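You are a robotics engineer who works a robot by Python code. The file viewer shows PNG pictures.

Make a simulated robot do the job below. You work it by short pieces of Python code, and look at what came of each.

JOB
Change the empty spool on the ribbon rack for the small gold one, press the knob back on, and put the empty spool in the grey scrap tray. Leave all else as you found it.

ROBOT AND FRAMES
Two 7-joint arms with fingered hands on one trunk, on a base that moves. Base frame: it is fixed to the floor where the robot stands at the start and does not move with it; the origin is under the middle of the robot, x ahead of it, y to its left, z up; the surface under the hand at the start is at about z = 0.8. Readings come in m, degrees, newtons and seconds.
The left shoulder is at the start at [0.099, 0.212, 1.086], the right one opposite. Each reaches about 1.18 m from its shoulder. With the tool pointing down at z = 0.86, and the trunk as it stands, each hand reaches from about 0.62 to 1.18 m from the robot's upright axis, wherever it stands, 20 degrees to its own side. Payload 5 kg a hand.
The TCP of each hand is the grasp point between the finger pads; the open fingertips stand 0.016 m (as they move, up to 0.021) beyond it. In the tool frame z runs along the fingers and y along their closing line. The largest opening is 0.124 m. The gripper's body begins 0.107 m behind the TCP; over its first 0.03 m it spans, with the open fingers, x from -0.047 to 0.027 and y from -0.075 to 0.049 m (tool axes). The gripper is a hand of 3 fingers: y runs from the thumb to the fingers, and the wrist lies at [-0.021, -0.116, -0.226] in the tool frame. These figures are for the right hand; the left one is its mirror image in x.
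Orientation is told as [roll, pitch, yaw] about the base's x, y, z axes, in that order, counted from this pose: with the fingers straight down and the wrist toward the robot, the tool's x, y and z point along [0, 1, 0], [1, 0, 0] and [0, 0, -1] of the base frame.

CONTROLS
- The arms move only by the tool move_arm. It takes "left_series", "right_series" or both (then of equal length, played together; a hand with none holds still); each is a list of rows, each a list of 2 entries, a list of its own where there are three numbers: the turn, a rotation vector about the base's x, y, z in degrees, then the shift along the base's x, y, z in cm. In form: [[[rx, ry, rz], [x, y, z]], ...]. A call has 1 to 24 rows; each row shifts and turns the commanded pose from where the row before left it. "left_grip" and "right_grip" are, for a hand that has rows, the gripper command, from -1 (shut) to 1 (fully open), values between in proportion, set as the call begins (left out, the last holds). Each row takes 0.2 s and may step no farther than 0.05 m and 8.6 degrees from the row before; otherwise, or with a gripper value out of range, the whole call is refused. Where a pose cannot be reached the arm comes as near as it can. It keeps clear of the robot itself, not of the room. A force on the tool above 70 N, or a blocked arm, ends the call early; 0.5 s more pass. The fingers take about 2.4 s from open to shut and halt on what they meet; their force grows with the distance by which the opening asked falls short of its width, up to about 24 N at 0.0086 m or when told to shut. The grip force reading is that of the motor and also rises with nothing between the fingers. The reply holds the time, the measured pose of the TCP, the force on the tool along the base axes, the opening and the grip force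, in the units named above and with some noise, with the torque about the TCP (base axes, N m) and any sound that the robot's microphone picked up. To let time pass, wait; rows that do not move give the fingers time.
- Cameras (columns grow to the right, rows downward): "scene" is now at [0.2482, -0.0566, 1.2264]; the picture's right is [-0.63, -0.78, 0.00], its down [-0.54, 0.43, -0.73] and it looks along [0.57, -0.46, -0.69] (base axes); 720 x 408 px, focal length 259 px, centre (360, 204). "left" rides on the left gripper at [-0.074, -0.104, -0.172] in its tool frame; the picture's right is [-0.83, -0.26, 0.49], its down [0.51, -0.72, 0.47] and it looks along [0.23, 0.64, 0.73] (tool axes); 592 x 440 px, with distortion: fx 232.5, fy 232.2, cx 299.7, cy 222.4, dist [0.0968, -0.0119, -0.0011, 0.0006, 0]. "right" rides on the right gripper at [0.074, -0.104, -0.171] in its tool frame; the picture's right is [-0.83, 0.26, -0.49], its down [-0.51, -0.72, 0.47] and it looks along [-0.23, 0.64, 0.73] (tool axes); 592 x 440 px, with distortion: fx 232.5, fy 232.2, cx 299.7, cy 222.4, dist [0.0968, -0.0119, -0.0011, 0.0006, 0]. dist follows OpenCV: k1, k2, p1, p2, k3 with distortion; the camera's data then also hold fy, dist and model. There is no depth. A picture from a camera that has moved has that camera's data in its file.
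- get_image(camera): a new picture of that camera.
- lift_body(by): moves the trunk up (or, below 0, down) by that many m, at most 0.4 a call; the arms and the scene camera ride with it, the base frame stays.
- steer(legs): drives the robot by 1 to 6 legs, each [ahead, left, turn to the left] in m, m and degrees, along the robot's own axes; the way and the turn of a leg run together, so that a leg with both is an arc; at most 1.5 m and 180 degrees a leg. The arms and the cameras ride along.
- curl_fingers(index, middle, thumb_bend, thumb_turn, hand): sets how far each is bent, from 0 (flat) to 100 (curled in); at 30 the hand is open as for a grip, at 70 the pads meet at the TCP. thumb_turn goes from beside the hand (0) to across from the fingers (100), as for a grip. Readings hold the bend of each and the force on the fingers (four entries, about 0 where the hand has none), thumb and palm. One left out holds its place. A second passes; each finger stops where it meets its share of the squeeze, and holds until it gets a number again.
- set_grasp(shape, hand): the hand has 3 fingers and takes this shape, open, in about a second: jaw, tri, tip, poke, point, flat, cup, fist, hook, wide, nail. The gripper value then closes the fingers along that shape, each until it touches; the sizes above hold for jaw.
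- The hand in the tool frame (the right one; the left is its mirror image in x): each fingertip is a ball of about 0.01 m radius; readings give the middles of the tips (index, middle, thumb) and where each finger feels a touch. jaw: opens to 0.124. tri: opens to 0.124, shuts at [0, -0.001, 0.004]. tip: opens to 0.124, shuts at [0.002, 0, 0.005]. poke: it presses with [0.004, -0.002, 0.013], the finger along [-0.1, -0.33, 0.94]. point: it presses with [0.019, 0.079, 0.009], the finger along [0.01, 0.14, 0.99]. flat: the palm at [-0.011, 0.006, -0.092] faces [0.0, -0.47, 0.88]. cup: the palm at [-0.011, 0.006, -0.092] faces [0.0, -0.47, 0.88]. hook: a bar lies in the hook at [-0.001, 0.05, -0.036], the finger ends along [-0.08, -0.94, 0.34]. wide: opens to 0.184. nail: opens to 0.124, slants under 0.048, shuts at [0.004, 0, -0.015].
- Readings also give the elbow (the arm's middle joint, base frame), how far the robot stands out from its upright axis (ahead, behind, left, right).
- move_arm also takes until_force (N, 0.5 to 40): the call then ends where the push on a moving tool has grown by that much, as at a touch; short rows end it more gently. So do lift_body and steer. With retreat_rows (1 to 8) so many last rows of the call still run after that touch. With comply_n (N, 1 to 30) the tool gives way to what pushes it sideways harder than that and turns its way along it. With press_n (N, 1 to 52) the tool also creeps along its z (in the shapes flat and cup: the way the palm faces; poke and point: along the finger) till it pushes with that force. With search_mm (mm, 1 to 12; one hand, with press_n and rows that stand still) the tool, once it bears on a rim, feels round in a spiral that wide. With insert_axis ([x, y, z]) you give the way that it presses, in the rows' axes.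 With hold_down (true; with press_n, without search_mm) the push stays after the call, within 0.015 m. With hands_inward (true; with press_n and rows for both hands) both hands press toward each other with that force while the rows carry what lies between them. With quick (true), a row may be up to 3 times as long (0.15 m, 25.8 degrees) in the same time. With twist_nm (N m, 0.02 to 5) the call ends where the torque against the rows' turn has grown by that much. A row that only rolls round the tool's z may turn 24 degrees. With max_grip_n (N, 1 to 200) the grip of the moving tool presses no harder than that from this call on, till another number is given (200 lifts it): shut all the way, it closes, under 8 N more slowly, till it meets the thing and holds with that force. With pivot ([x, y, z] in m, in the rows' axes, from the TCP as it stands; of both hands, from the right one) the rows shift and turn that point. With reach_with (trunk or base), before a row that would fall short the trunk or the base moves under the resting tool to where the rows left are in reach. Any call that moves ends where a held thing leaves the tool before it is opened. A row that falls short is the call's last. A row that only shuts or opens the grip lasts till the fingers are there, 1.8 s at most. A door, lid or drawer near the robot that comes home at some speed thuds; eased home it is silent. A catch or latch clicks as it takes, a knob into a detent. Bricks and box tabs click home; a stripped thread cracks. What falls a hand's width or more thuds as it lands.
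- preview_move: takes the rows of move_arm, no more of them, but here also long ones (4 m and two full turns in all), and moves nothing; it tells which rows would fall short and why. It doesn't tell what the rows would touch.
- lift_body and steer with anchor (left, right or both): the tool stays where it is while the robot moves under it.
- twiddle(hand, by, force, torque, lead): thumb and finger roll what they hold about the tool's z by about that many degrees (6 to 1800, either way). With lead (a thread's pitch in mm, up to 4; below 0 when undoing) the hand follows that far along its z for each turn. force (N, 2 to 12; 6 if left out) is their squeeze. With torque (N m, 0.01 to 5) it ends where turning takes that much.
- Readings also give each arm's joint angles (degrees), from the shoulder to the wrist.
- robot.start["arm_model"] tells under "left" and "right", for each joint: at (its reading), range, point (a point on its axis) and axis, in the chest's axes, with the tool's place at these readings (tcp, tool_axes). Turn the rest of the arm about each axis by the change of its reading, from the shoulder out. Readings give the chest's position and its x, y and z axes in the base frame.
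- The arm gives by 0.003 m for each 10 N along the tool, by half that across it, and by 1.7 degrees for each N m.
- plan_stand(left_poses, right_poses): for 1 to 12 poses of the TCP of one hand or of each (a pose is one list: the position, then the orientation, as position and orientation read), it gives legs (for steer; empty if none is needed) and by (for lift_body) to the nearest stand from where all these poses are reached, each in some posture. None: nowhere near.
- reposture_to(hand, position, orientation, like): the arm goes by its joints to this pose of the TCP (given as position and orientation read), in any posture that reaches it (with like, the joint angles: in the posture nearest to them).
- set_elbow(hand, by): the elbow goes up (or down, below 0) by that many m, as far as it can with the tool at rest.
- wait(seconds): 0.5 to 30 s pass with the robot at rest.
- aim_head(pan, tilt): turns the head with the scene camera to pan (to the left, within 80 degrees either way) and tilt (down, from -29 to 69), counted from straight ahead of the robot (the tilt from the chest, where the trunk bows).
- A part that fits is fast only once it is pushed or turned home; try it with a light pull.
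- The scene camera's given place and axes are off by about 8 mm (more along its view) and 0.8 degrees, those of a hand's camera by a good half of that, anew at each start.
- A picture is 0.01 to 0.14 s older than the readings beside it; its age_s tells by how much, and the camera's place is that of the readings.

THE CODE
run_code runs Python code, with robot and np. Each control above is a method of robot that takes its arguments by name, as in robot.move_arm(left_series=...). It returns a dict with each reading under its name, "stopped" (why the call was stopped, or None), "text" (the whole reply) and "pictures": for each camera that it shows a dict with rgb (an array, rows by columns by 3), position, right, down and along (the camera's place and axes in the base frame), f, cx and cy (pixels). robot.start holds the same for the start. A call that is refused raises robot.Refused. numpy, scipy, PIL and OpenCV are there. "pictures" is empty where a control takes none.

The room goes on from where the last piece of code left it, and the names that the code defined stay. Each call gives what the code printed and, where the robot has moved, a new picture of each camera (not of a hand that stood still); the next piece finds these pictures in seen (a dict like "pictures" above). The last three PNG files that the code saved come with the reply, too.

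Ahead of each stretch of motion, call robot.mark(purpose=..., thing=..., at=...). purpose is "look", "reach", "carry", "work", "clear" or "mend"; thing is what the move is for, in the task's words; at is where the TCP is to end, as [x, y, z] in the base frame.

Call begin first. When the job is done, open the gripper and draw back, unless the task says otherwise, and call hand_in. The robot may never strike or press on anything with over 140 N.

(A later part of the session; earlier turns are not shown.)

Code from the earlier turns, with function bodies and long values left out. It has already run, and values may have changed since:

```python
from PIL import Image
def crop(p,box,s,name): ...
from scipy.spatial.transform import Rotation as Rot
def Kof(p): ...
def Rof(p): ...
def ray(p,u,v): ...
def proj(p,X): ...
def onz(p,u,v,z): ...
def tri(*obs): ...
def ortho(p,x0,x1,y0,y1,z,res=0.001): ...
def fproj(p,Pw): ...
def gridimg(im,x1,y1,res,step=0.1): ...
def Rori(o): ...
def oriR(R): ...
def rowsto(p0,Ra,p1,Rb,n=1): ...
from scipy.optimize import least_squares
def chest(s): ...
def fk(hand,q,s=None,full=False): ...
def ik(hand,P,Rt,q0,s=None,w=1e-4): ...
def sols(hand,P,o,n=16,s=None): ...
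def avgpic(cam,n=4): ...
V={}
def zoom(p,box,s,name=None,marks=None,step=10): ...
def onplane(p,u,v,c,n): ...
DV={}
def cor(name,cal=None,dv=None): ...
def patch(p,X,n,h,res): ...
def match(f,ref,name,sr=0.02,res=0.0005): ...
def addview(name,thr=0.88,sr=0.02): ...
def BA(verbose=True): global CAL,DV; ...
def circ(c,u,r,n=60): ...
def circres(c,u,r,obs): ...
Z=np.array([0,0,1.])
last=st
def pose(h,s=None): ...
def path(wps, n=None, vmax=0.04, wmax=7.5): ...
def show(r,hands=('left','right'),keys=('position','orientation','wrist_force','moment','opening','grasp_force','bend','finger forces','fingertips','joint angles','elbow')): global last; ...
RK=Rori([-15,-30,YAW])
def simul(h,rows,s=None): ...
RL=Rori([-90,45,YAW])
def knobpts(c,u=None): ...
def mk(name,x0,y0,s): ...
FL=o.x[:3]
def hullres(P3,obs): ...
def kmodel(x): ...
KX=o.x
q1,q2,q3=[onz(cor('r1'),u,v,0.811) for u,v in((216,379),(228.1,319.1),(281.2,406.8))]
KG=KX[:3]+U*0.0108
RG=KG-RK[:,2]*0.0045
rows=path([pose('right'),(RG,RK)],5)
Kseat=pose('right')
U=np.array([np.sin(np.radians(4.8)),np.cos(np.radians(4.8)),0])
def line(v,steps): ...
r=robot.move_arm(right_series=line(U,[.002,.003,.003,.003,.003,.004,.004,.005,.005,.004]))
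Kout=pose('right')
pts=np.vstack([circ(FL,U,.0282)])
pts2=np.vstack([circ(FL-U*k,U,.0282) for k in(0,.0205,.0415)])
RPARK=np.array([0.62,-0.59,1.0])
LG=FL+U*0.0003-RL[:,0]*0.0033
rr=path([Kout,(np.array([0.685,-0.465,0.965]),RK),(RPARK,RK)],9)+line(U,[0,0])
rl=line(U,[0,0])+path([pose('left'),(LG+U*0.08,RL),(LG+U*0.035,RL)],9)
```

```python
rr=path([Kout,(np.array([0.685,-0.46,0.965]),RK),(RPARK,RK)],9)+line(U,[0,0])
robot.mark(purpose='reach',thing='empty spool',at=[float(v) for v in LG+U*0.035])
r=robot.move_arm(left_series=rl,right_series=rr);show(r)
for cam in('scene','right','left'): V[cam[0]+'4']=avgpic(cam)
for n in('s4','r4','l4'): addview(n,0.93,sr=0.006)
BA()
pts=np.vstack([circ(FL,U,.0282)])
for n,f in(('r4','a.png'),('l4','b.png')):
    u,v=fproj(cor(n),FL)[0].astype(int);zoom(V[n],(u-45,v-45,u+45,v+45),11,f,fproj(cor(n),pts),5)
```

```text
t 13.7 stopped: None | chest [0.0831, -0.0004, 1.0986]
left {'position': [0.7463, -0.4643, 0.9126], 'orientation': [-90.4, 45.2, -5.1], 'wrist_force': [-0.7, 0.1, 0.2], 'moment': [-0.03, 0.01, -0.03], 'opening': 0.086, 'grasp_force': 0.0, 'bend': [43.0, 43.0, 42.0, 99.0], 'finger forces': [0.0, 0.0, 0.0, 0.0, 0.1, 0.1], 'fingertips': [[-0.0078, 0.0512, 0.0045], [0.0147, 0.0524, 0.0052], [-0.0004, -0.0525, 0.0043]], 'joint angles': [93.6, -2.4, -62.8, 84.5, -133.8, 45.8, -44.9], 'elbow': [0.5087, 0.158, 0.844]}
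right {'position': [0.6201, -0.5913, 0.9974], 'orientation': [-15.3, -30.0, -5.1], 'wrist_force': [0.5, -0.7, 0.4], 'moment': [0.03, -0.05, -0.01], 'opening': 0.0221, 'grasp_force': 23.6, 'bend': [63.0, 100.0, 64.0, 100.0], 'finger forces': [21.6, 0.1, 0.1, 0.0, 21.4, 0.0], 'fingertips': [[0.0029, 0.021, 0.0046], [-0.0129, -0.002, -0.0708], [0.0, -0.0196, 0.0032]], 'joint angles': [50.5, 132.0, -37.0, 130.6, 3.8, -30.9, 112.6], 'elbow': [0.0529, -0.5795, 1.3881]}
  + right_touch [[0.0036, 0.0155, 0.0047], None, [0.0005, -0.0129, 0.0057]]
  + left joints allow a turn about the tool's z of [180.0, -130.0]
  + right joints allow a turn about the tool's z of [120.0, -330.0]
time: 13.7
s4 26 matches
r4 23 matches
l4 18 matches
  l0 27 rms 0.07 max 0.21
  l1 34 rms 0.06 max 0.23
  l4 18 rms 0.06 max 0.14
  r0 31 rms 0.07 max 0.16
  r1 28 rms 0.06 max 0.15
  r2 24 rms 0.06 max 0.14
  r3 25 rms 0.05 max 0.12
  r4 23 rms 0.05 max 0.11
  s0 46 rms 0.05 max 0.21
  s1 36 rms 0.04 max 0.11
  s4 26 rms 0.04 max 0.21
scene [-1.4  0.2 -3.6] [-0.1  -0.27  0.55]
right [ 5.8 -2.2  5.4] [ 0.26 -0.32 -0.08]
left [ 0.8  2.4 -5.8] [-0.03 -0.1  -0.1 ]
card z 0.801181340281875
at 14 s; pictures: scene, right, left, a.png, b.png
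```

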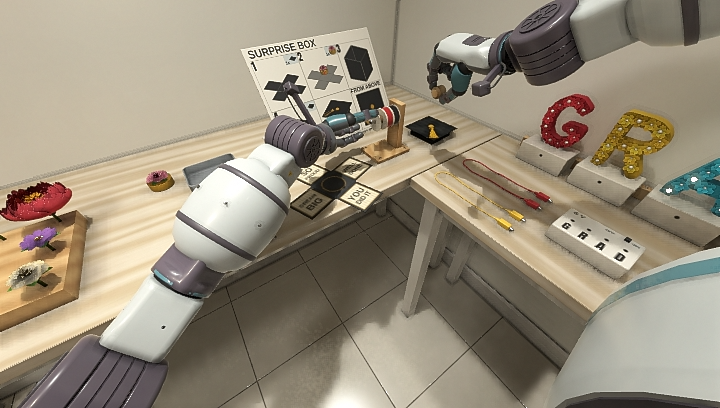

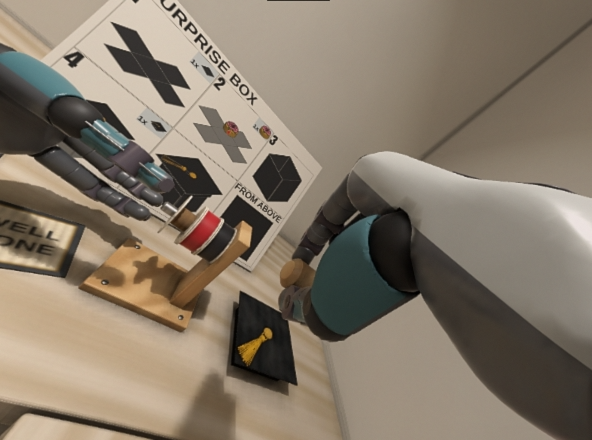

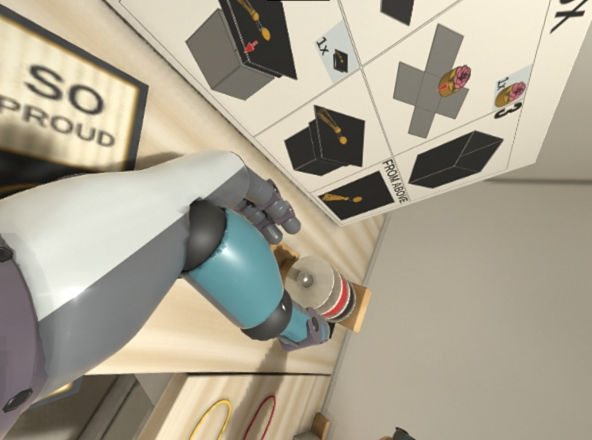

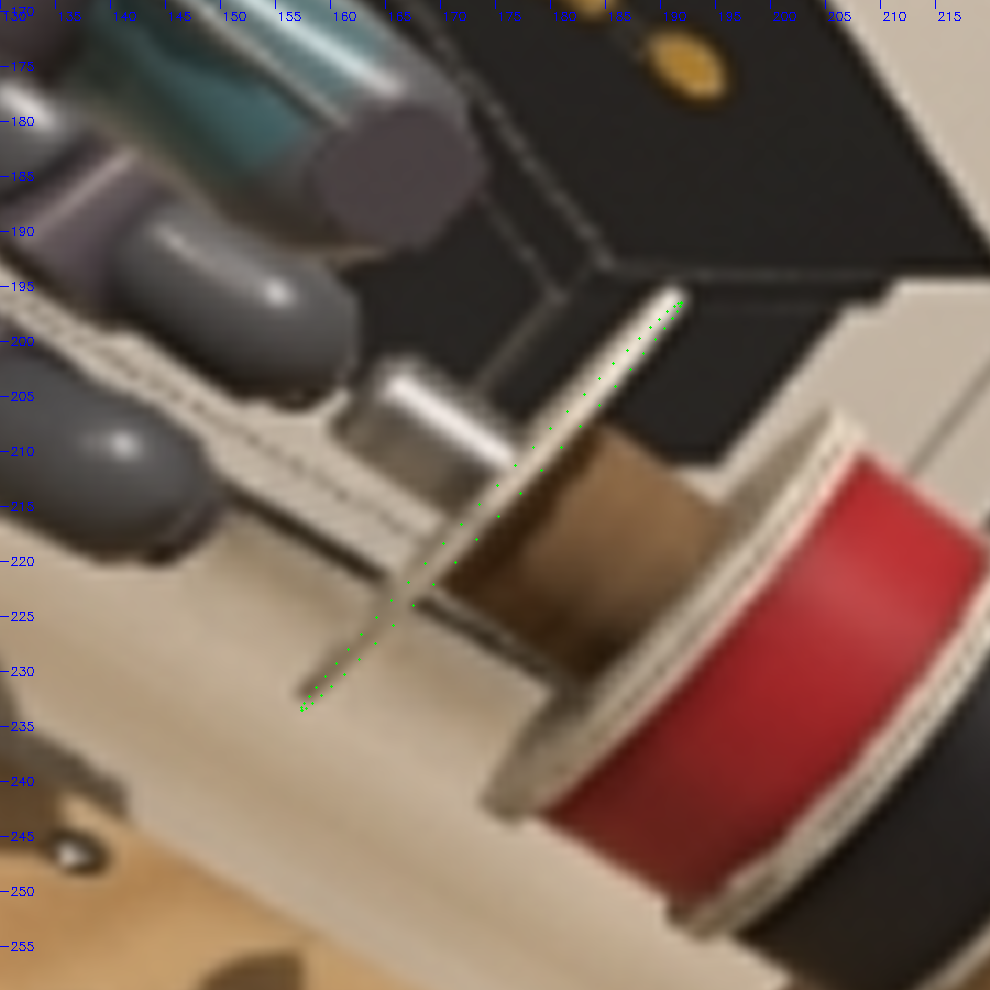

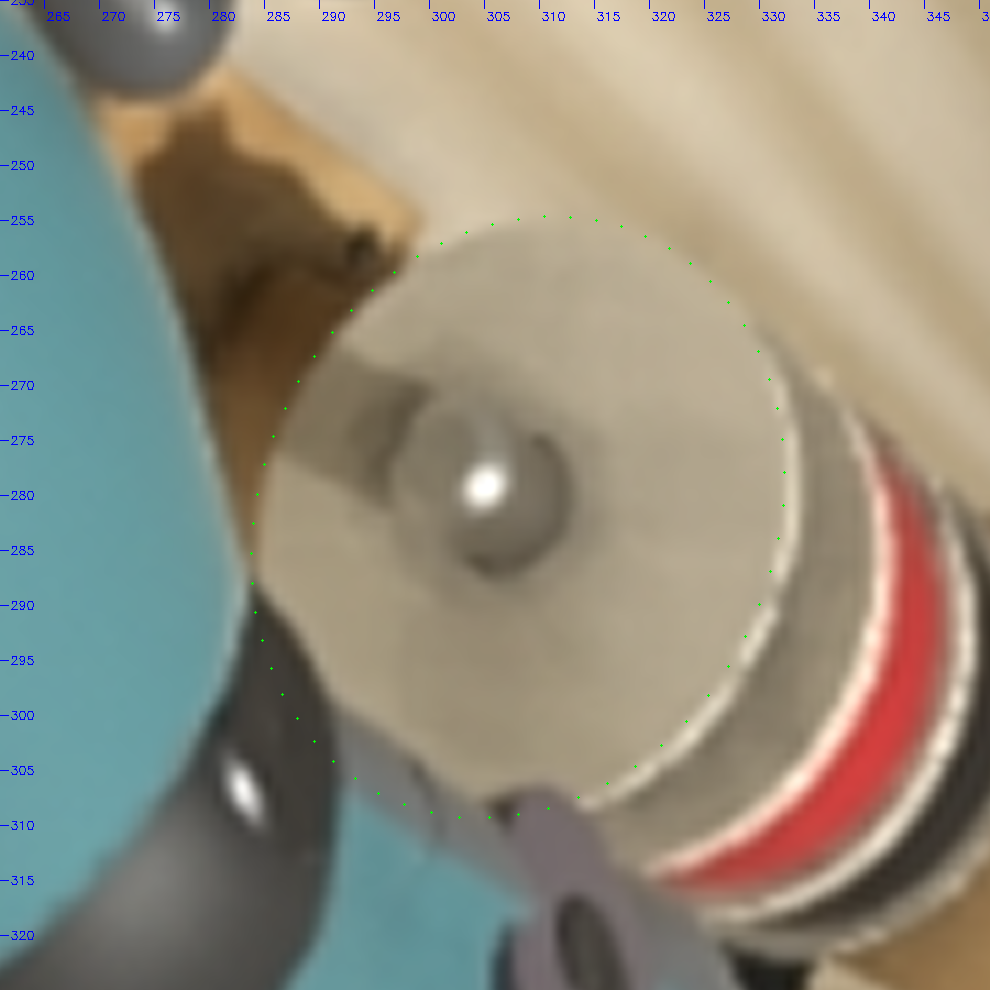

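```python
def org(n,X,h=45):
    u,v=fproj(cor(n),X)[0].astype(int);return u-h,v-h
o1=org('r4',FL);o2=org('l4',FL);print(o1,o2)
e=mk('r4',*o1,11);f=mk('l4',*o2,11)
a=mk('s0',355,92,14);b=mk('r0',175,92,10);c=mk('r1',245,255,12);d=mk('l1',325,280,12)
obs=[a(250,252),a(300,280),a(337,340),a(355,420),a(350,500),a(300,550),a(250,525),a(200,290),a(181,330),b(425,100),b(380,120),b(330,175),b(290,240),b(263,310),b(265,360),b(295,381),b(340,360),b(450,130),b(445,180),
 c(500,255),c(550,228),c(610,218),c(670,237),c(719,330),c(715,450),c(690,540),c(650,620),c(272,620),c(270,700),c(285,770),
 d(400,168),d(330,190),d(260,255),d(225,350),d(235,450),d(300,550),d(400,608),d(500,188),d(575,250),d(625,340),d(632,430),
 f(350,325),f(300,395),f(272,460),f(440,245),f(560,213),f(680,243),f(760,335),f(793,480),f(770,610),f(700,720),f(610,793)]
o=least_squares(lambda x:circres(x[:3],U,x[3],obs),np.r_[FL,0.028],x_scale=.001,diff_step=1e-4);print(o.x,o.fun.round(1));FL=o.x[:3]
print('flange ends in r4',fproj(cor('r4'),FL),(np.array(e(680,290)[1:])+e(300,700)[1:])/2)
# peg tip
o_,d_=ray(*e(362,398));ts=np.linspace(0,.03,301);dist=[np.linalg.norm(np.cross(FL+U*t+[0,0,.0005]-o_,d_)) for t in ts];print('tip',ts[np.argmin(dist)],min(dist))
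LG=FL+U*0.0003-RL[:,0]*0.0033
robot.mark(purpose='reach',thing='empty spool',at=[float(v) for v in LG])
r=robot.move_arm(left_series=path([pose('left'),(LG,RL)],4),left_grip=0.15);show(r,('left',));print(LG)
if r['stopped'] is None and np.linalg.norm(r['left_wrist_force'])<3:
    r=robot.move_arm(left_series=[[[0,0,0],[0,0,0]]],left_grip=-1,max_grip_n=9);show(r,('left',))
```

```text
(np.int64(130), np.int64(169)) (np.int64(261), np.int64(235))
[ 0.7397 -0.4983  0.9099  0.0284] [ 0.   0.1  0.1 -0.2 -0.2 -0.  -0.1 -0.3  0.3  0.3  0.2  0.3  0.2 -0.1  0.  -0.1 -0.2  0.3  0.4  0.7  0.7  0.3 -0.1 -0.3  0.1  0.5  0.6  0.1 -0.3 -0.2 -0.2
 -0.3 -0.2  0.1  0.3  0.2  0.4 -0.3 -0.5 -0.2 -0.2 -0.4 -0.2 -0.1  0.2  0.3  0.5  0.  -0.2 -0.  -0.2 -0.1]
flange ends in r4 [[175.4799 213.4019]] [174.5455 214.    ]
tip 0.0153 0.0006755383290577875
t 15.0 stopped: None | chest [0.0834, 0.0002, 1.0986]
left {'position': [0.7416, -0.4988, 0.9092], 'orientation': [-90.0, 44.9, -4.9], 'wrist_force': [0.8, -0.7, 0.1], 'moment': [-0.03, 0.01, 0.01], 'opening': 0.0708, 'grasp_force': 0.1, 'bend': [48.0, 48.0, 46.0, 100.0], 'finger forces': [0.0, 0.0, 0.0, 0.0, 0.1, 0.1], 'fingertips': [[-0.0082, 0.0444, 0.0049], [0.0148, 0.0437, 0.0048], [0.0005, -0.0458, 0.0036]], 'joint angles': [99.0, -3.9, -70.0, 80.9, -133.8, 41.0, -38.2], 'elbow': [0.5268, 0.1434, 0.8804]}
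  + right_touch [[0.0031, 0.0149, 0.0046], None, [0.0014, -0.0129, 0.0041]]
  + left joints allow a turn about the tool's z of [30.0, -110.0]
time: 15.0
[ 0.7421 -0.4982  0.9123]
t 16.5 stopped: None | chest [0.0835, 0.0002, 1.0985]
left {'position': [0.7417, -0.4993, 0.9096], 'orientation': [-90.1, 44.8, -4.8], 'wrist_force': [-0.1, -1.2, 0.7], 'moment': [0.0, 0.01, -0.02], 'opening': 0.0447, 'grasp_force': 8.7, 'bend': [56.0, 57.0, 54.0, 100.0], 'finger forces': [2.3, 0.4, 0.0, 0.0, 2.8, 0.1], 'fingertips': [[-0.0099, 0.0313, 0.0052], [0.0158, 0.0301, 0.0048], [0.0, -0.0358, 0.0029]], 'joint angles': [99.0, -3.9, -70.0, 80.9, -133.7, 41.0, -38.3], 'elbow': [0.5254, 0.1447, 0.8807]}
  + left_mean force [0.21, -0.15, 0.19]
  + left_touch [[-0.0063, 0.0263, -0.0023], [0.0122, 0.0243, -0.0006], [0.0005, -0.0267, 0.001]]
  + right_mean force [-0.03, -0.08, 0.03]
  + right_touch [[0.0027, 0.0157, 0.0042], None, [0.0017, -0.0132, 0.0041]]
  + left joints allow a turn about the tool's z of [30.0, -110.0]
time: 16.5
at 16 s; pictures: scene, left
```

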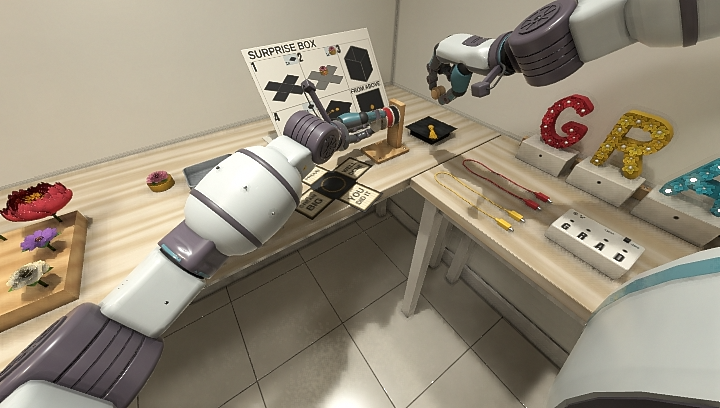

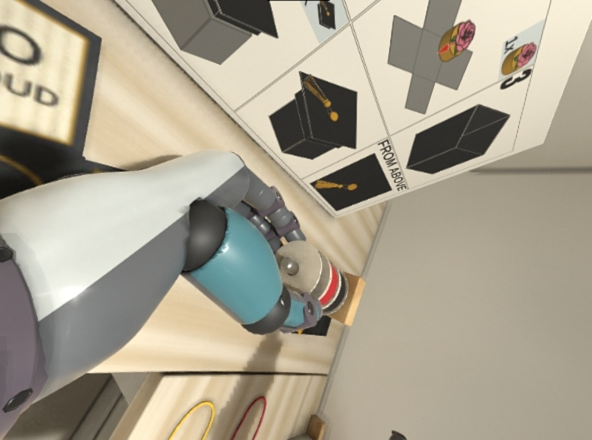

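```python
V['l5']=avgpic('left');V['r5']=avgpic('right');Eon=pose('left');Eread=last
robot.mark(purpose='work',thing='empty spool',at=[float(v) for v in Eon[0]+U*0.05])
r=robot.move_arm(left_series=line(U,[0,.003,.006,.008,.009,.009,.009,.006]),left_grip=-1,max_grip_n=14);show(r,('left',))
V['l6']=avgpic('left');V['r6']=avgpic('right')
Image.fromarray(np.hstack([zoom(V['l5'],(262,225,342,325),7),zoom(V['l6'],(262,225,342,325),7)])).save('a.png')
Image.fromarray(np.vstack([zoom(V['r5'],(100,165,230,255),7),zoom(V['r6'],(100,165,230,255),7)])).save('b.png')
```

```text
t 18.6 stopped: None | chest [0.083, 0.0001, 1.0981]
left {'position': [0.744, -0.4495, 0.9112], 'orientation': [-89.9, 45.0, -4.8], 'wrist_force': [-0.7, -1.1, 0.0], 'moment': [-0.02, 0.0, -0.03], 'opening': 0.0372, 'grasp_force': 14.4, 'bend': [59.0, 58.0, 57.0, 100.0], 'finger forces': [12.8, 8.2, 0.0, 0.1, 15.4, 0.0], 'fingertips': [[-0.0089, 0.0264, 0.0049], [0.0164, 0.0277, 0.0053], [0.0003, -0.0309, 0.003]], 'joint angles': [100.8, 2.6, -72.2, 86.7, -131.4, 39.9, -36.0], 'elbow': [0.5363, 0.1961, 0.8899]}
  + left_touch [[-0.007, 0.0253, 0.0006], [0.0124, 0.0256, 0.0143], [0.0001, -0.0267, -0.0009]]
  + right_touch [[0.003, 0.0146, 0.0037], None, [0.0021, -0.0128, 0.0048]]
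  + left joints allow a turn about the tool's z of [200.0, -360.0]
time: 18.6
at 19 s; pictures: scene, left, a.png, b.png
```

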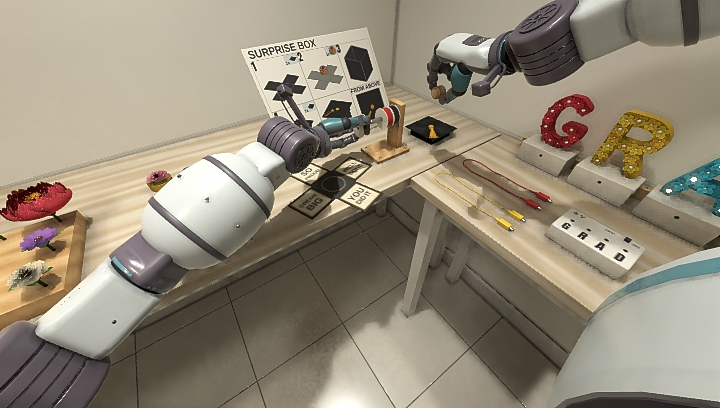

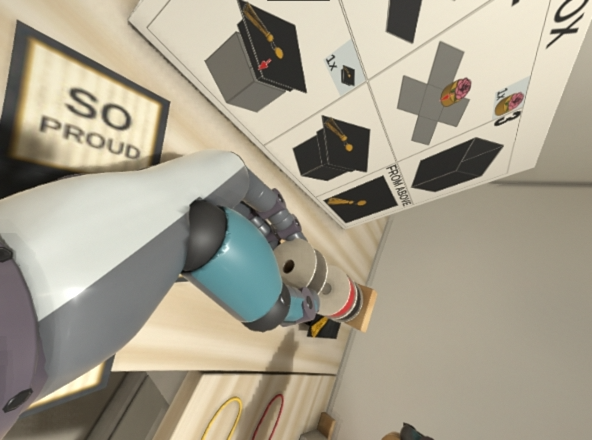

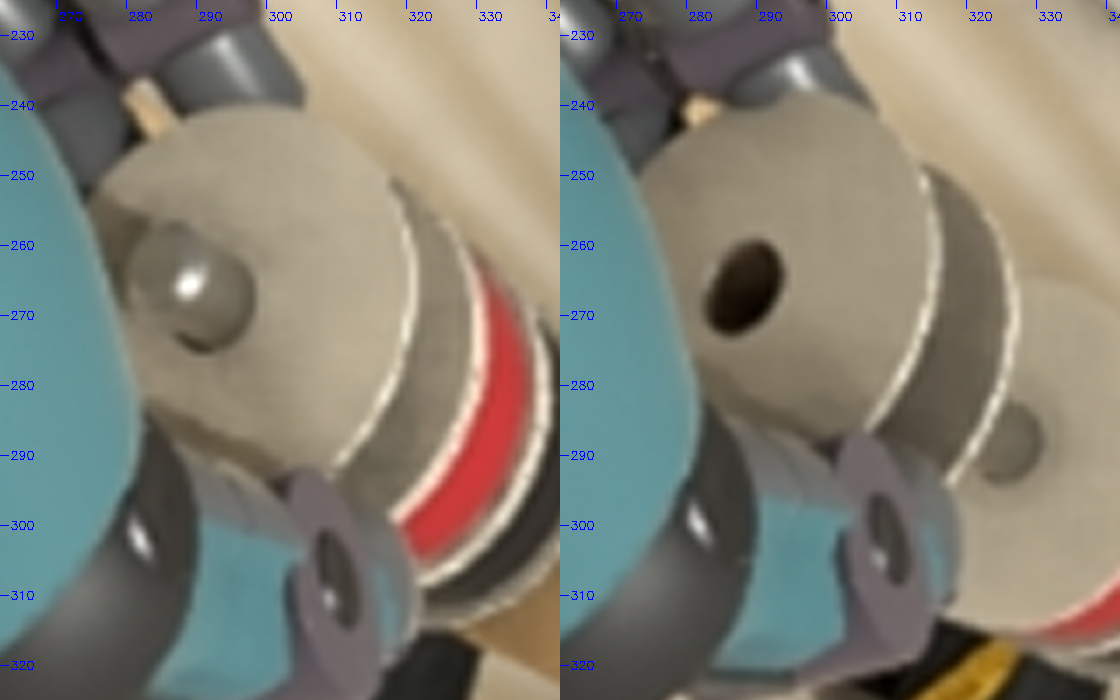

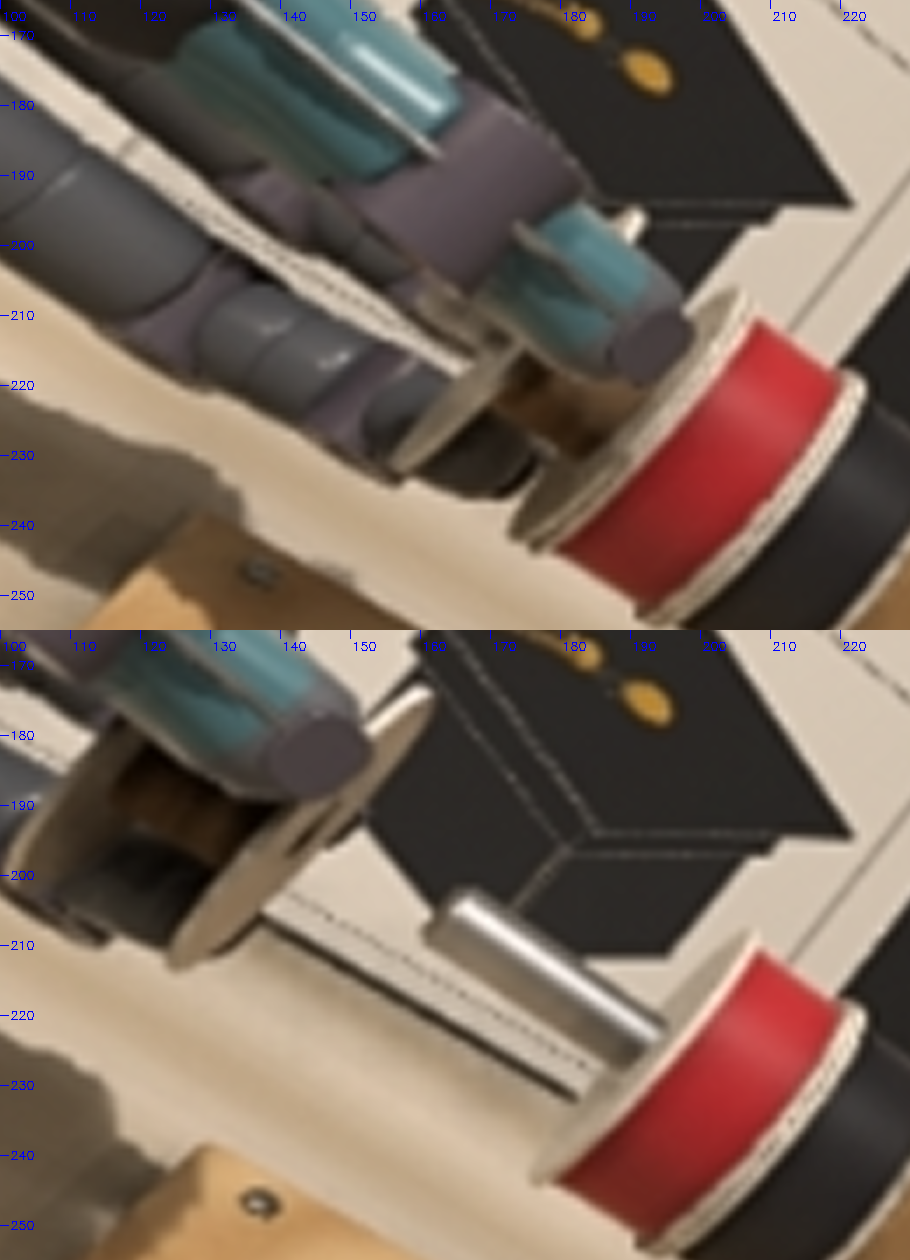

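```python
for n in('l5','l6'): addview(n,0.93,sr=0.006)
BA(False)
def mkc(name,x0,y0,s,ox=0,oy=0): return lambda x,y:(cor(name),x0+(x-ox)/s,y0+(y-oy)/s)
V['r6']['same']='r4';DV['r6']=np.zeros(6);addview('r6',0.93,sr=0.006);BA()
g=mkc('l6',262,225,7,560);h=mkc('r6',100,165,7,0,630)
outer=[g(650,165),g(700,128),g(810,93),g(870,108),g(920,170),g(936,250),g(920,340),g(870,420),h(3,890),h(30,830),h(85,755)]
inner=[g(960,190),g(1005,255),g(1015,320),g(995,410),g(950,480),h(428,688),h(400,695),h(432,715),h(370,800),h(280,895),h(200,958),h(175,968),h(172,940),h(225,850)]
hole=[g(762,240),g(784,265),g(765,315),g(728,336),g(706,310),g(725,262)]
def fitspool(outer,inner,hole,c0,u0,width=0.0195,R=0.0282,rh=0.0065):
    e1=np.cross(u0,[0.3,0.1,1.]);e1/=np.linalg.norm(e1);e2=np.cross(u0,e1)
    def ax(x): u=u0+x[3]*e1*20+x[4]*e2*20;return u/np.linalg.norm(u)
    def f(x): u=ax(x);return np.r_[circres(x[:3],u,R,outer),circres(x[:3]-u*width,u,R,inner),circres(x[:3]+u*.0006,u,rh,hole),x[3:]*20/0.5]
    J=lambda x:np.array([(f(x+e)-f(x-e))/2e-4 for e in np.eye(5)*1e-4]).T
    o=least_squares(f,np.r_[c0,0,0],jac=J,x_scale=.001);print('res',o.fun.round(1));return o.x[:3],ax(o.x)
Pl,Rl=pose('left')
ec,eu=fitspool(outer,inner,hole,Pl+Rl[:,0]*.003,U)
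ecT,euT=Rl.T@(ec-Pl),Rl.T@eu;print('in tool',ecT,euT,np.degrees(np.arccos(-euT[2])))
zoom(V['r6'],(150,190,215,245),16,'a.png',None,5)
zoom(V['l4'],(288,262,322,296),28,'b.png',None,5)
```

```text
l5 12 matches
l6 19 matches
r6 23 matches
  l0 27 rms 0.06 max 0.19
  l1 34 rms 0.07 max 0.2
  l4 18 rms 0.06 max 0.15
  l5 12 rms 0.06 max 0.16
  l6 19 rms 0.06 max 0.22
  r0 31 rms 0.07 max 0.15
  r1 28 rms 0.05 max 0.14
  r2 24 rms 0.06 max 0.16
  r3 25 rms 0.05 max 0.12
  r4 23 rms 0.04 max 0.11
  r6 23 rms 0.05 max 0.17
  s0 46 rms 0.05 max 0.2
  s1 36 rms 0.04 max 0.11
  s4 26 rms 0.04 max 0.21
scene [-1.6 -0.1 -3.3] [-0.1  -0.28  0.57]
right [ 5.8 -2.3  5.7] [ 0.26 -0.31 -0.06]
left [ 1.   2.4 -5.6] [ 0.01 -0.12 -0.1 ]
card z 0.8012035176659771
res [ 1.1  0.5  0.4  0.4 -0.5 -0.3  0.2 -0.1 -1.8  0.4  0.3 -0.1  0.4  0.6  0.8  0.6 -0.2 -0.4 -0.7 -0.2 -0.2 -0.1  0.2  0.6 -0.9  0.1 -0.2 -0.5  0.2 -0.3 -0.8
  0.1  0.1]
in tool [ 0.0025  0.0003 -0.0073] [ 0.0175  0.0775 -0.9968] 4.555293370398778
at 19 s; pictures: a.png, b.png
```

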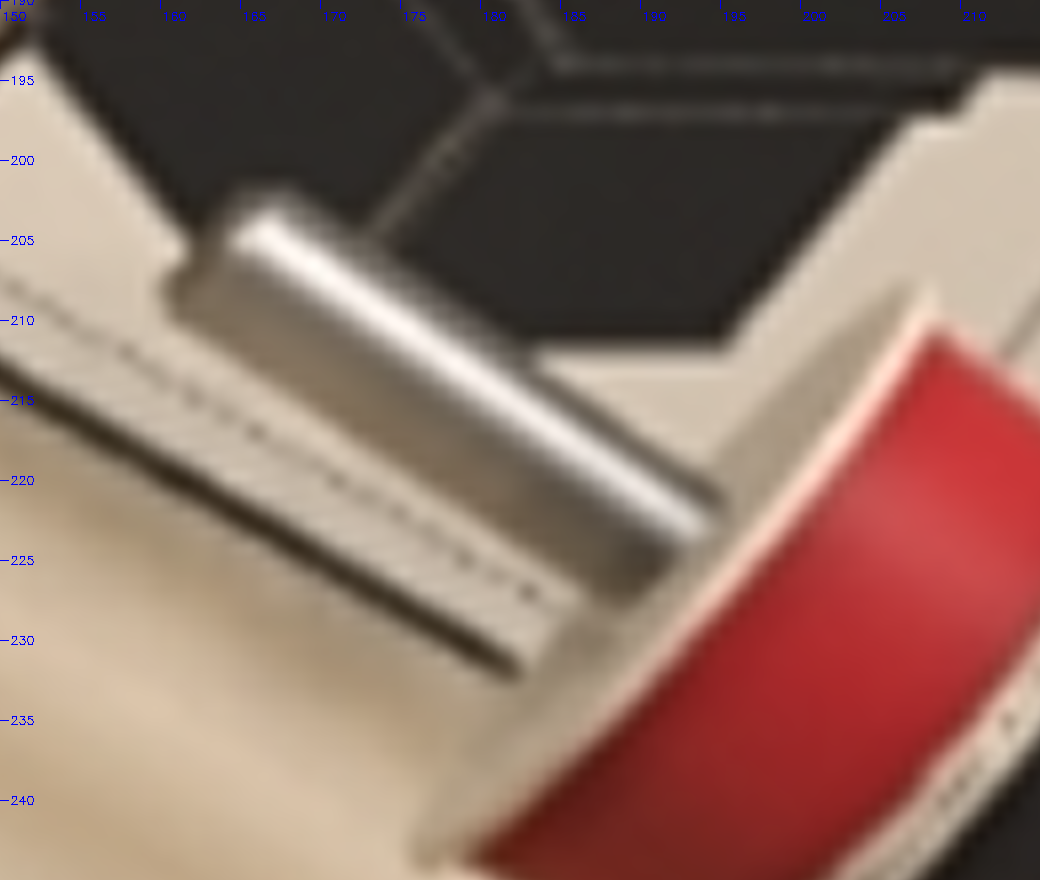

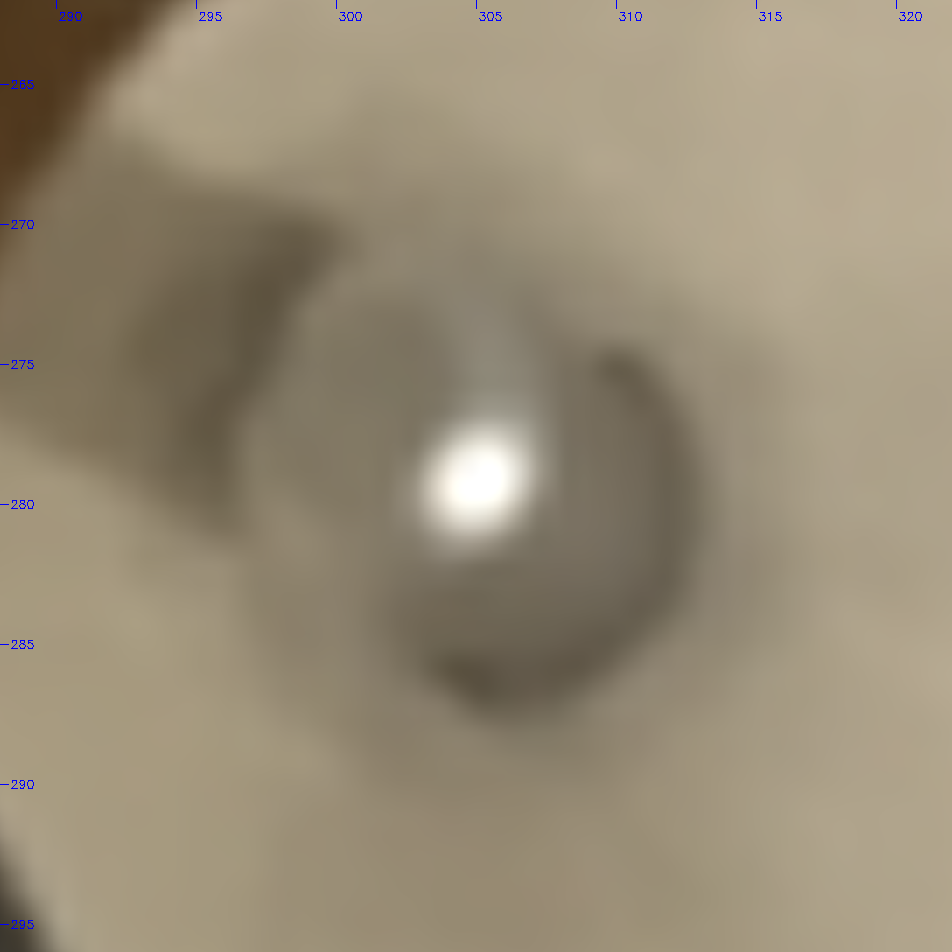

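```python
RD=Rori([0,0,-20]);ZT=0.8005
ES=np.array([0.775,-0.075,ZT+0.016])
Pl,Rl=pose('left')
def mixR(Ra,Rb,t): return Rot.from_rotvec(Rot.from_matrix(Rb@Ra.T).as_rotvec()*t).as_matrix()@Ra
rows=path([(Pl,Rl),(Pl+U*0.07+[0,0,.008],mixR(Rl,RD,.12)),(np.array([0.772,-0.12,0.895]),mixR(Rl,RD,.9)),(ES+[0,0,0.04],RD),(ES+[0,0,0.012],RD)])
pv=robot.preview_move(left_series=rows);print(len(rows),pv['text'])
if 'every row is in reach' in pv['text']:
    robot.mark(purpose='carry',thing='empty spool',at=[float(v) for v in ES])
    r=robot.move_arm(left_series=rows);show(r,('left',))
```

```text
17 every row is in reach
left fingertips at the last pose, as now bent (base frame): [[0.799, -0.091, 0.823], [0.807, -0.068, 0.823], [0.747, -0.063, 0.825]]
t 22.5 stopped: None | chest [0.0807, -0.0004, 1.1001]
left {'position': [0.776, -0.073, 0.8276], 'orientation': [0.3, 0.0, -19.9], 'wrist_force': [0.8, 0.3, 0.3], 'moment': [0.01, 0.02, 0.03], 'opening': 0.0391, 'grasp_force': 13.5, 'bend': [60.0, 59.0, 56.0, 100.0], 'finger forces': [12.7, 10.1, 0.1, 0.1, 15.7, 0.2], 'fingertips': [[-0.0087, 0.0258, 0.0043], [0.0164, 0.0277, 0.0053], [-0.0018, -0.0313, 0.0036]], 'joint angles': [129.1, 27.7, -98.0, 104.6, -122.9, 65.0, -113.6], 'elbow': [0.5394, 0.4002, 1.1069]}
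  + left_touch [[-0.0063, 0.0243, 0.0024], [0.0109, 0.0251, 0.0143], [-0.0012, -0.0279, -0.0011]]
  + right_touch [[0.0027, 0.0153, 0.0042], None, [0.001, -0.0132, 0.0039]]
  + left joints allow a turn about the tool's z of [40.0, -320.0]
time: 22.5
at 22 s; pictures: scene, left
```

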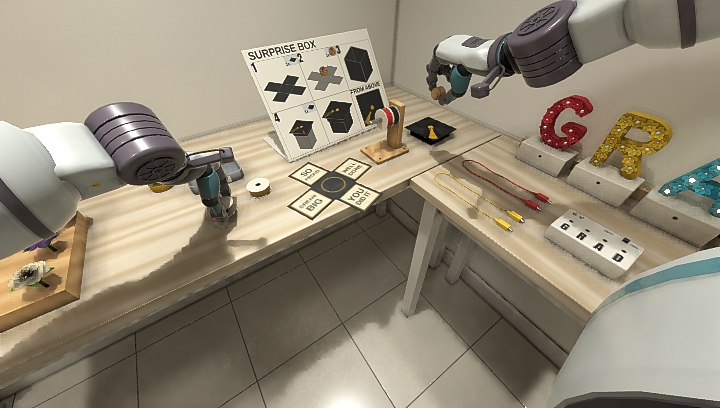

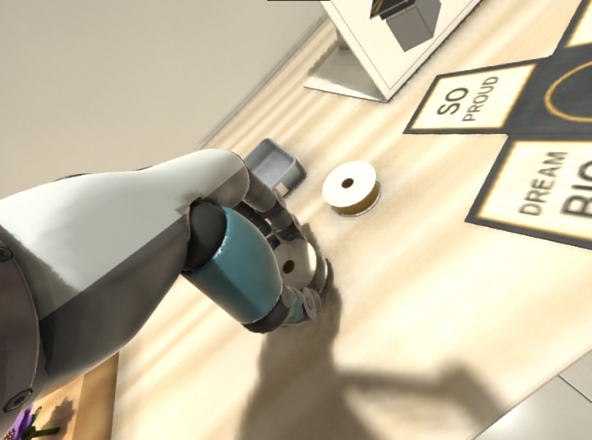

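```python
V['l7']=avgpic('left');V['s7']=avgpic('scene')
r=robot.move_arm(left_series=line([0,0,-1],[.004,.004,.003,.002,.002]),until_force=2.5);show(r,('left',))
robot.mark(purpose='clear',thing='empty spool',at=r['left_position'])
r=robot.move_arm(left_series=[[[0,0,0],[0,0,0]]],left_grip=0.2);show(r,('left',))
V['l8']=avgpic('left')
for n in('l7','l8','s7'): addview(n,0.9,sr=0.006)
BA()
G,er=tri((cor('s0'),130+895/7-.5,130+377/7-.5),(cor('l0'),270+866/7-.5,220+697/7-.5),(cor('r0'),307/7-.5,132/7-.5));print('gold',G,np.array(er))
pts=np.vstack([circ(G,Z,.0282),circ(G,Z,.0065,20),circ(G*[1,1,0]+[0,0,ZT],Z,.0282)])
zoom(V['l7'],(310,145,395,230),11,'a.png',fproj(cor('l7'),pts),5)
zoom(V['l8'],(255,215,345,345),7,'b.png',None,5)
```

```text
t 24.0 stopped: stopped in row 5 (left hand): the force on the tool changed by as much as was asked; the commanded pose now lies on the row's line, as far along as the tool got | chest [0.0811, -0.0005, 1.1]
left {'position': [0.7758, -0.0737, 0.8172], 'orientation': [0.2, 0.0, -19.8], 'wrist_force': [-0.4, 0.3, -0.1], 'moment': [-0.02, 0.05, -0.01], 'opening': 0.0375, 'grasp_force': 13.6, 'bend': [60.0, 59.0, 57.0, 100.0], 'finger forces': [13.0, 12.5, 0.0, 0.0, 17.5, 0.0], 'fingertips': [[-0.009, 0.0262, 0.0052], [0.0164, 0.0277, 0.0053], [-0.0001, -0.0326, 0.004]], 'joint angles': [128.3, 27.7, -98.3, 104.5, -123.9, 64.6, -113.2], 'elbow': [0.539, 0.4036, 1.0997]}
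  + left_touch [[-0.008, 0.025, 0.0018], [0.0113, 0.0251, 0.0144], [0.0, -0.0277, -0.0013]]
  + right_touch [[0.0035, 0.0146, 0.0047], None, [0.0009, -0.0136, 0.0042]]
  + left joints allow a turn about the tool's z of [40.0, -320.0]
  + stopped in row 5 (left hand) the force on the tool changed by as much as was asked; the commanded pose now lies on the row's line, as far along as the tool got
time: 24.0
t 25.6 stopped: None | chest [0.0811, -0.0005, 1.1]
left {'position': [0.7757, -0.0737, 0.817], 'orientation': [0.2, 0.0, -19.8], 'wrist_force': [0.2, 0.8, 0.9], 'moment': [-0.01, 0.0, -0.02], 'opening': 0.0738, 'grasp_force': 0.1, 'bend': [46.0, 46.0, 46.0, 100.0], 'finger forces': [0.0, 0.1, 0.0, 0.0, 0.1, 0.0], 'fingertips': [[-0.0077, 0.0448, 0.0051], [0.0156, 0.0463, 0.0047], [-0.0009, -0.0474, 0.0043]], 'joint angles': [128.2, 27.7, -98.3, 104.5, -124.0, 64.6, -113.2], 'elbow': [0.539, 0.4036, 1.0997]}
  + left_mean force [0.22, -0.02, 0.3]
  + right_mean force [-0.03, -0.05, -0.2]
  + right_touch [[0.0028, 0.0145, 0.0041], None, [0.0026, -0.0139, 0.0037]]
  + left joints allow a turn about the tool's z of [40.0, -320.0]
time: 25.6
l7 6 matches
l8 5 matches
s7 44 matches
  l0 27 rms 0.07 max 0.19
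  l1 34 rms 0.07 max 0.2
  l4 18 rms 0.06 max 0.15
  l5 12 rms 0.06 max 0.16
  l6 19 rms 0.06 max 0.23
  l7 6 rms 0.05 max 0.1
  l8 5 rms 0.04 max 0.08
  r0 31 rms 0.06 max 0.14
  r1 28 rms 0.05 max 0.14
  r2 24 rms 0.06 max 0.15
  r3 25 rms 0.05 max 0.11
  r4 23 rms 0.04 max 0.11
  r6 23 rms 0.04 max 0.16
  s0 46 rms 0.05 max 0.21
  s1 36 rms 0.04 max 0.11
  s4 26 rms 0.04 max 0.21
  s7 44 rms 0.04 max 0.18
scene [-1.9 -0.4 -2.4] [-0.08 -0.29  0.61]
right [ 5.8 -2.5  6.3] [ 0.27 -0.3  -0.03]
left [ 1.4  2.1 -5.4] [ 0.03 -0.13 -0.07]
card z 0.8014092860152291
gold [ 0.8073 -0.1696  0.8217] [0.0003 0.0003 0.0003]
at 26 s; pictures: scene, left, a.png, b.png
```

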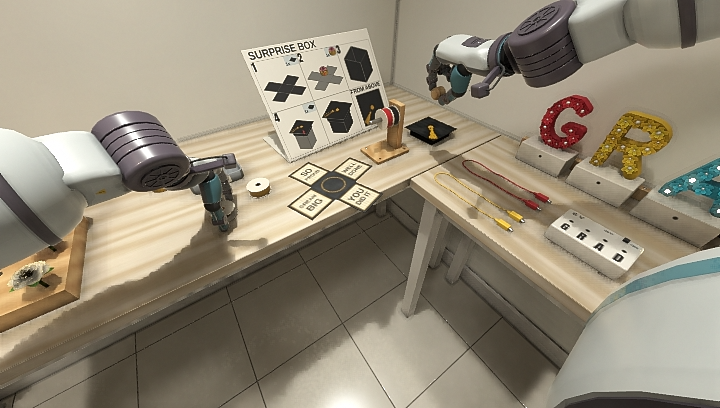

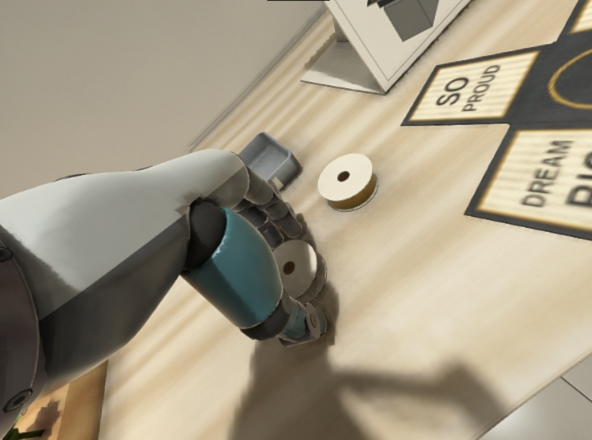

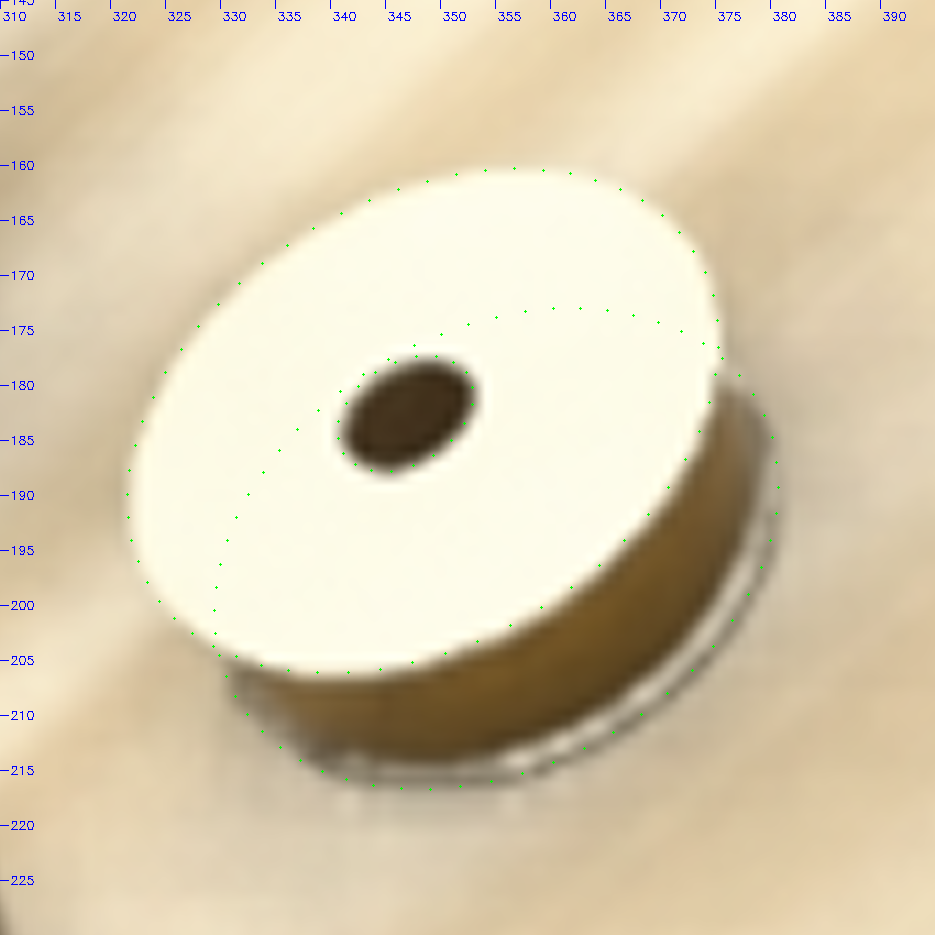

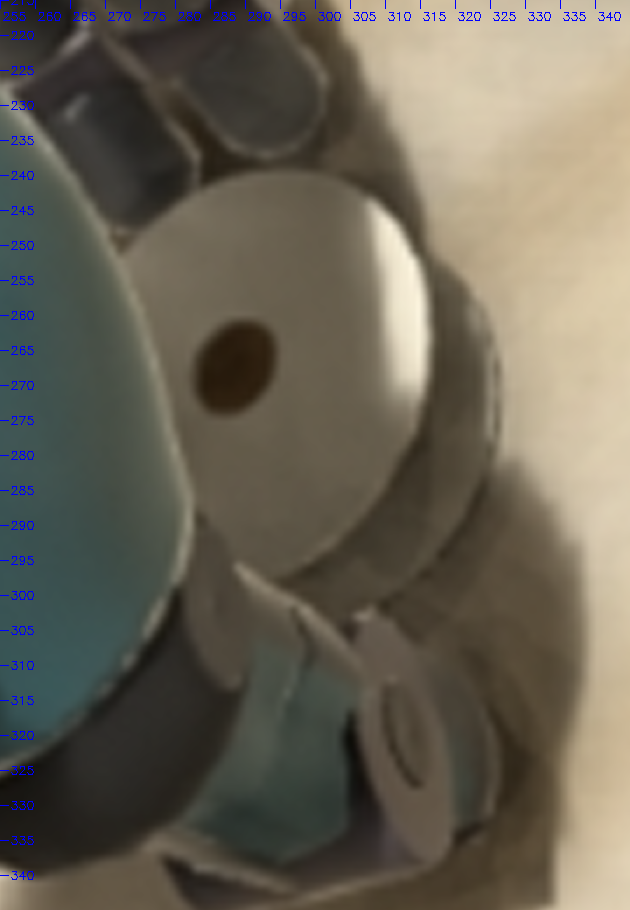

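```python
Etop=onz(cor('l8'),255+236/7,215+367/7,0.8217);print('empty',Etop)
GG=G-RD[:,0]*0.003;GG[2]=0.8195
Pl,Rl=pose('left')
rows=path([(Pl,Rl),(Pl+[0,0,.03],RD),((Pl+GG)/2+[0,0,.045],RD),(GG+[0,0,.03],RD),(GG,RD)],11)
print(np.cumsum(np.array(rows)[:,1],0).round(1))
robot.mark(purpose='reach',thing='small gold spool',at=[float(v) for v in GG])
r=robot.move_arm(left_series=rows,left_grip=0.25);show(r,('left',));print(GG)
if r['stopped'] is None and np.linalg.norm(r['left_wrist_force'])<3 and np.linalg.norm(pose('left')[0]-GG)<0.003:
    r=robot.move_arm(left_series=[[[0,0,0],[0,0,0]]]*2,left_grip=-1,max_grip_n=15);show(r,('left',))
```

```text
empty [ 0.7773 -0.0704  0.8217]
[[ 0.   0.   0.9]
 [ 0.   0.   2.4]
 [ 0.1 -0.3  3.4]
 [ 0.6 -1.8  4.1]
 [ 1.2 -4.   4.6]
 [ 1.8 -5.8  4.6]
 [ 2.5 -8.   4.2]
 [ 3.  -9.6  3.6]
 [ 3.1 -9.9  2.7]
 [ 3.1 -9.9  1.1]
 [ 3.1 -9.9  0.3]]
t 28.3 stopped: None | chest [0.0824, 0.0007, 1.1025]
left {'position': [0.8065, -0.1729, 0.8178], 'orientation': [0.1, 0.0, -20.4], 'wrist_force': [-0.3, 0.3, 0.6], 'moment': [0.0, -0.01, -0.03], 'opening': 0.0782, 'grasp_force': 0.1, 'bend': [45.0, 45.0, 44.0, 100.0], 'finger forces': [0.0, 0.0, 0.1, 0.0, 0.0, 0.1], 'fingertips': [[-0.0078, 0.0479, 0.0046], [0.0158, 0.0482, 0.0052], [-0.0003, -0.0498, 0.0036]], 'joint angles': [127.5, 15.5, -97.5, 92.4, -122.6, 64.7, -113.9], 'elbow': [0.5714, 0.3047, 1.0987]}
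  + right_touch [[0.0037, 0.0145, 0.0038], None, [0.002, -0.013, 0.0038]]
  + left joints allow a turn about the tool's z of [40.0, -160.0]
time: 28.3
[ 0.8063 -0.1724  0.8195]
t 30.2 stopped: None | chest [0.0823, 0.0007, 1.1025]
left {'position': [0.8065, -0.1728, 0.8182], 'orientation': [0.1, 0.0, -20.4], 'wrist_force': [0.0, -0.6, -0.2], 'moment': [-0.03, -0.02, 0.0], 'opening': 0.0447, 'grasp_force': 15.6, 'bend': [57.0, 57.0, 53.0, 100.0], 'finger forces': [7.3, 4.9, 0.0, 0.0, 13.3, 0.0], 'fingertips': [[-0.0084, 0.0297, 0.0052], [0.0158, 0.0289, 0.0044], [0.0008, -0.038, 0.0033]], 'joint angles': [127.5, 15.5, -97.5, 92.4, -122.6, 64.7, -113.9], 'elbow': [0.5719, 0.3052, 1.0979]}
  + left_mean force [-0.17, 0.01, 0.19]
  + left_touch [[-0.0055, 0.0239, 0.0044], [0.0123, 0.0235, 0.0047], [0.0002, -0.0298, 0.0046]]
  + right_mean force [0.18, 0.08, -0.13]
  + right_touch [[0.0018, 0.0153, 0.0035], None, [0.0029, -0.013, 0.0041]]
  + left joints allow a turn about the tool's z of [40.0, -160.0]
time: 30.2
at 30 s; pictures: scene, left
```

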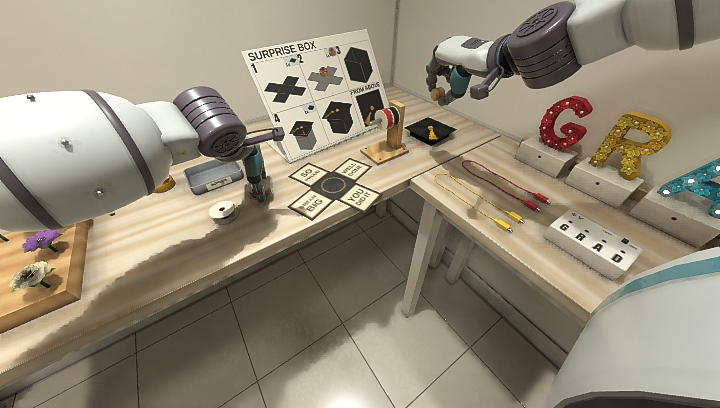

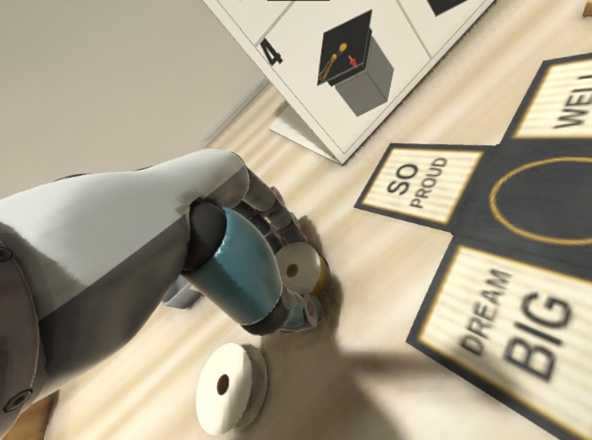

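```python
V['l9']=avgpic('left');Gpick=pose('left')
YAW=-4.8;RL=Rori([-90,45,YAW])
TIP=FL+U*0.0153+[0,0,0.0005]
cT=np.array([0.003,-0.003,0.0175])
LP=TIP+U*0.012-RL@cT
Pl,Rl=pose('left')
rows=path([(Pl,Rl),(Pl+[0,0,.03],Rl),(np.array([0.785,-0.24,0.90]),mixR(Rl,RL,.35)),(LP+U*0.06,mixR(Rl,RL,.97)),(LP,RL)])
pv=robot.preview_move(left_series=rows);print(len(rows),pv['text'])
if 'every row is in reach' in pv['text']:
    robot.mark(purpose='carry',thing='small gold spool',at=[float(v) for v in LP])
    r=robot.move_arm(left_series=rows);show(r,('left',));print(LP)
    V['l10']=avgpic('left');V['r10']=avgpic('right');V['s10']=avgpic('scene')
    Image.fromarray(np.hstack([zoom(V['l9'],(265,230,345,320),8),zoom(V['l10'],(265,230,345,320),8)])).save('a.png')
    zoom(V['r10'],(95,155,215,250),10,'b.png',None,5)
```

```text
21 every row is in reach
left fingertips at the last pose, as now bent (base frame): [[0.775, -0.461, 0.896], [0.756, -0.459, 0.879], [0.721, -0.455, 0.938]]
t 34.9 stopped: None | chest [0.083, 0.0014, 1.1007]
left {'position': [0.7491, -0.4539, 0.9103], 'orientation': [-90.1, 45.5, -4.8], 'wrist_force': [-0.3, -0.2, 0.0], 'moment': [0.03, -0.02, -0.03], 'opening': 0.0438, 'grasp_force': 15.1, 'bend': [57.0, 57.0, 56.0, 100.0], 'finger forces': [10.3, 6.5, 0.0, 0.0, 15.9, 0.1], 'fingertips': [[-0.0084, 0.0297, 0.0052], [0.0152, 0.0298, 0.0045], [0.0008, -0.038, 0.0033]], 'joint angles': [100.1, 1.4, -71.3, 84.9, -130.5, 40.0, -37.7], 'elbow': [0.5343, 0.1879, 0.8895]}
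  + left_touch [[-0.0066, 0.0243, 0.0048], [0.0111, 0.0233, 0.0046], [0.0001, -0.0291, 0.0044]]
  + right_touch [[0.0028, 0.0151, 0.0041], None, [0.0017, -0.0132, 0.0045]]
  + left joints allow a turn about the tool's z of [180.0, -130.0]
time: 34.9
[ 0.7477 -0.454   0.9104]
at 35 s; pictures: scene, left, a.png, b.png
```

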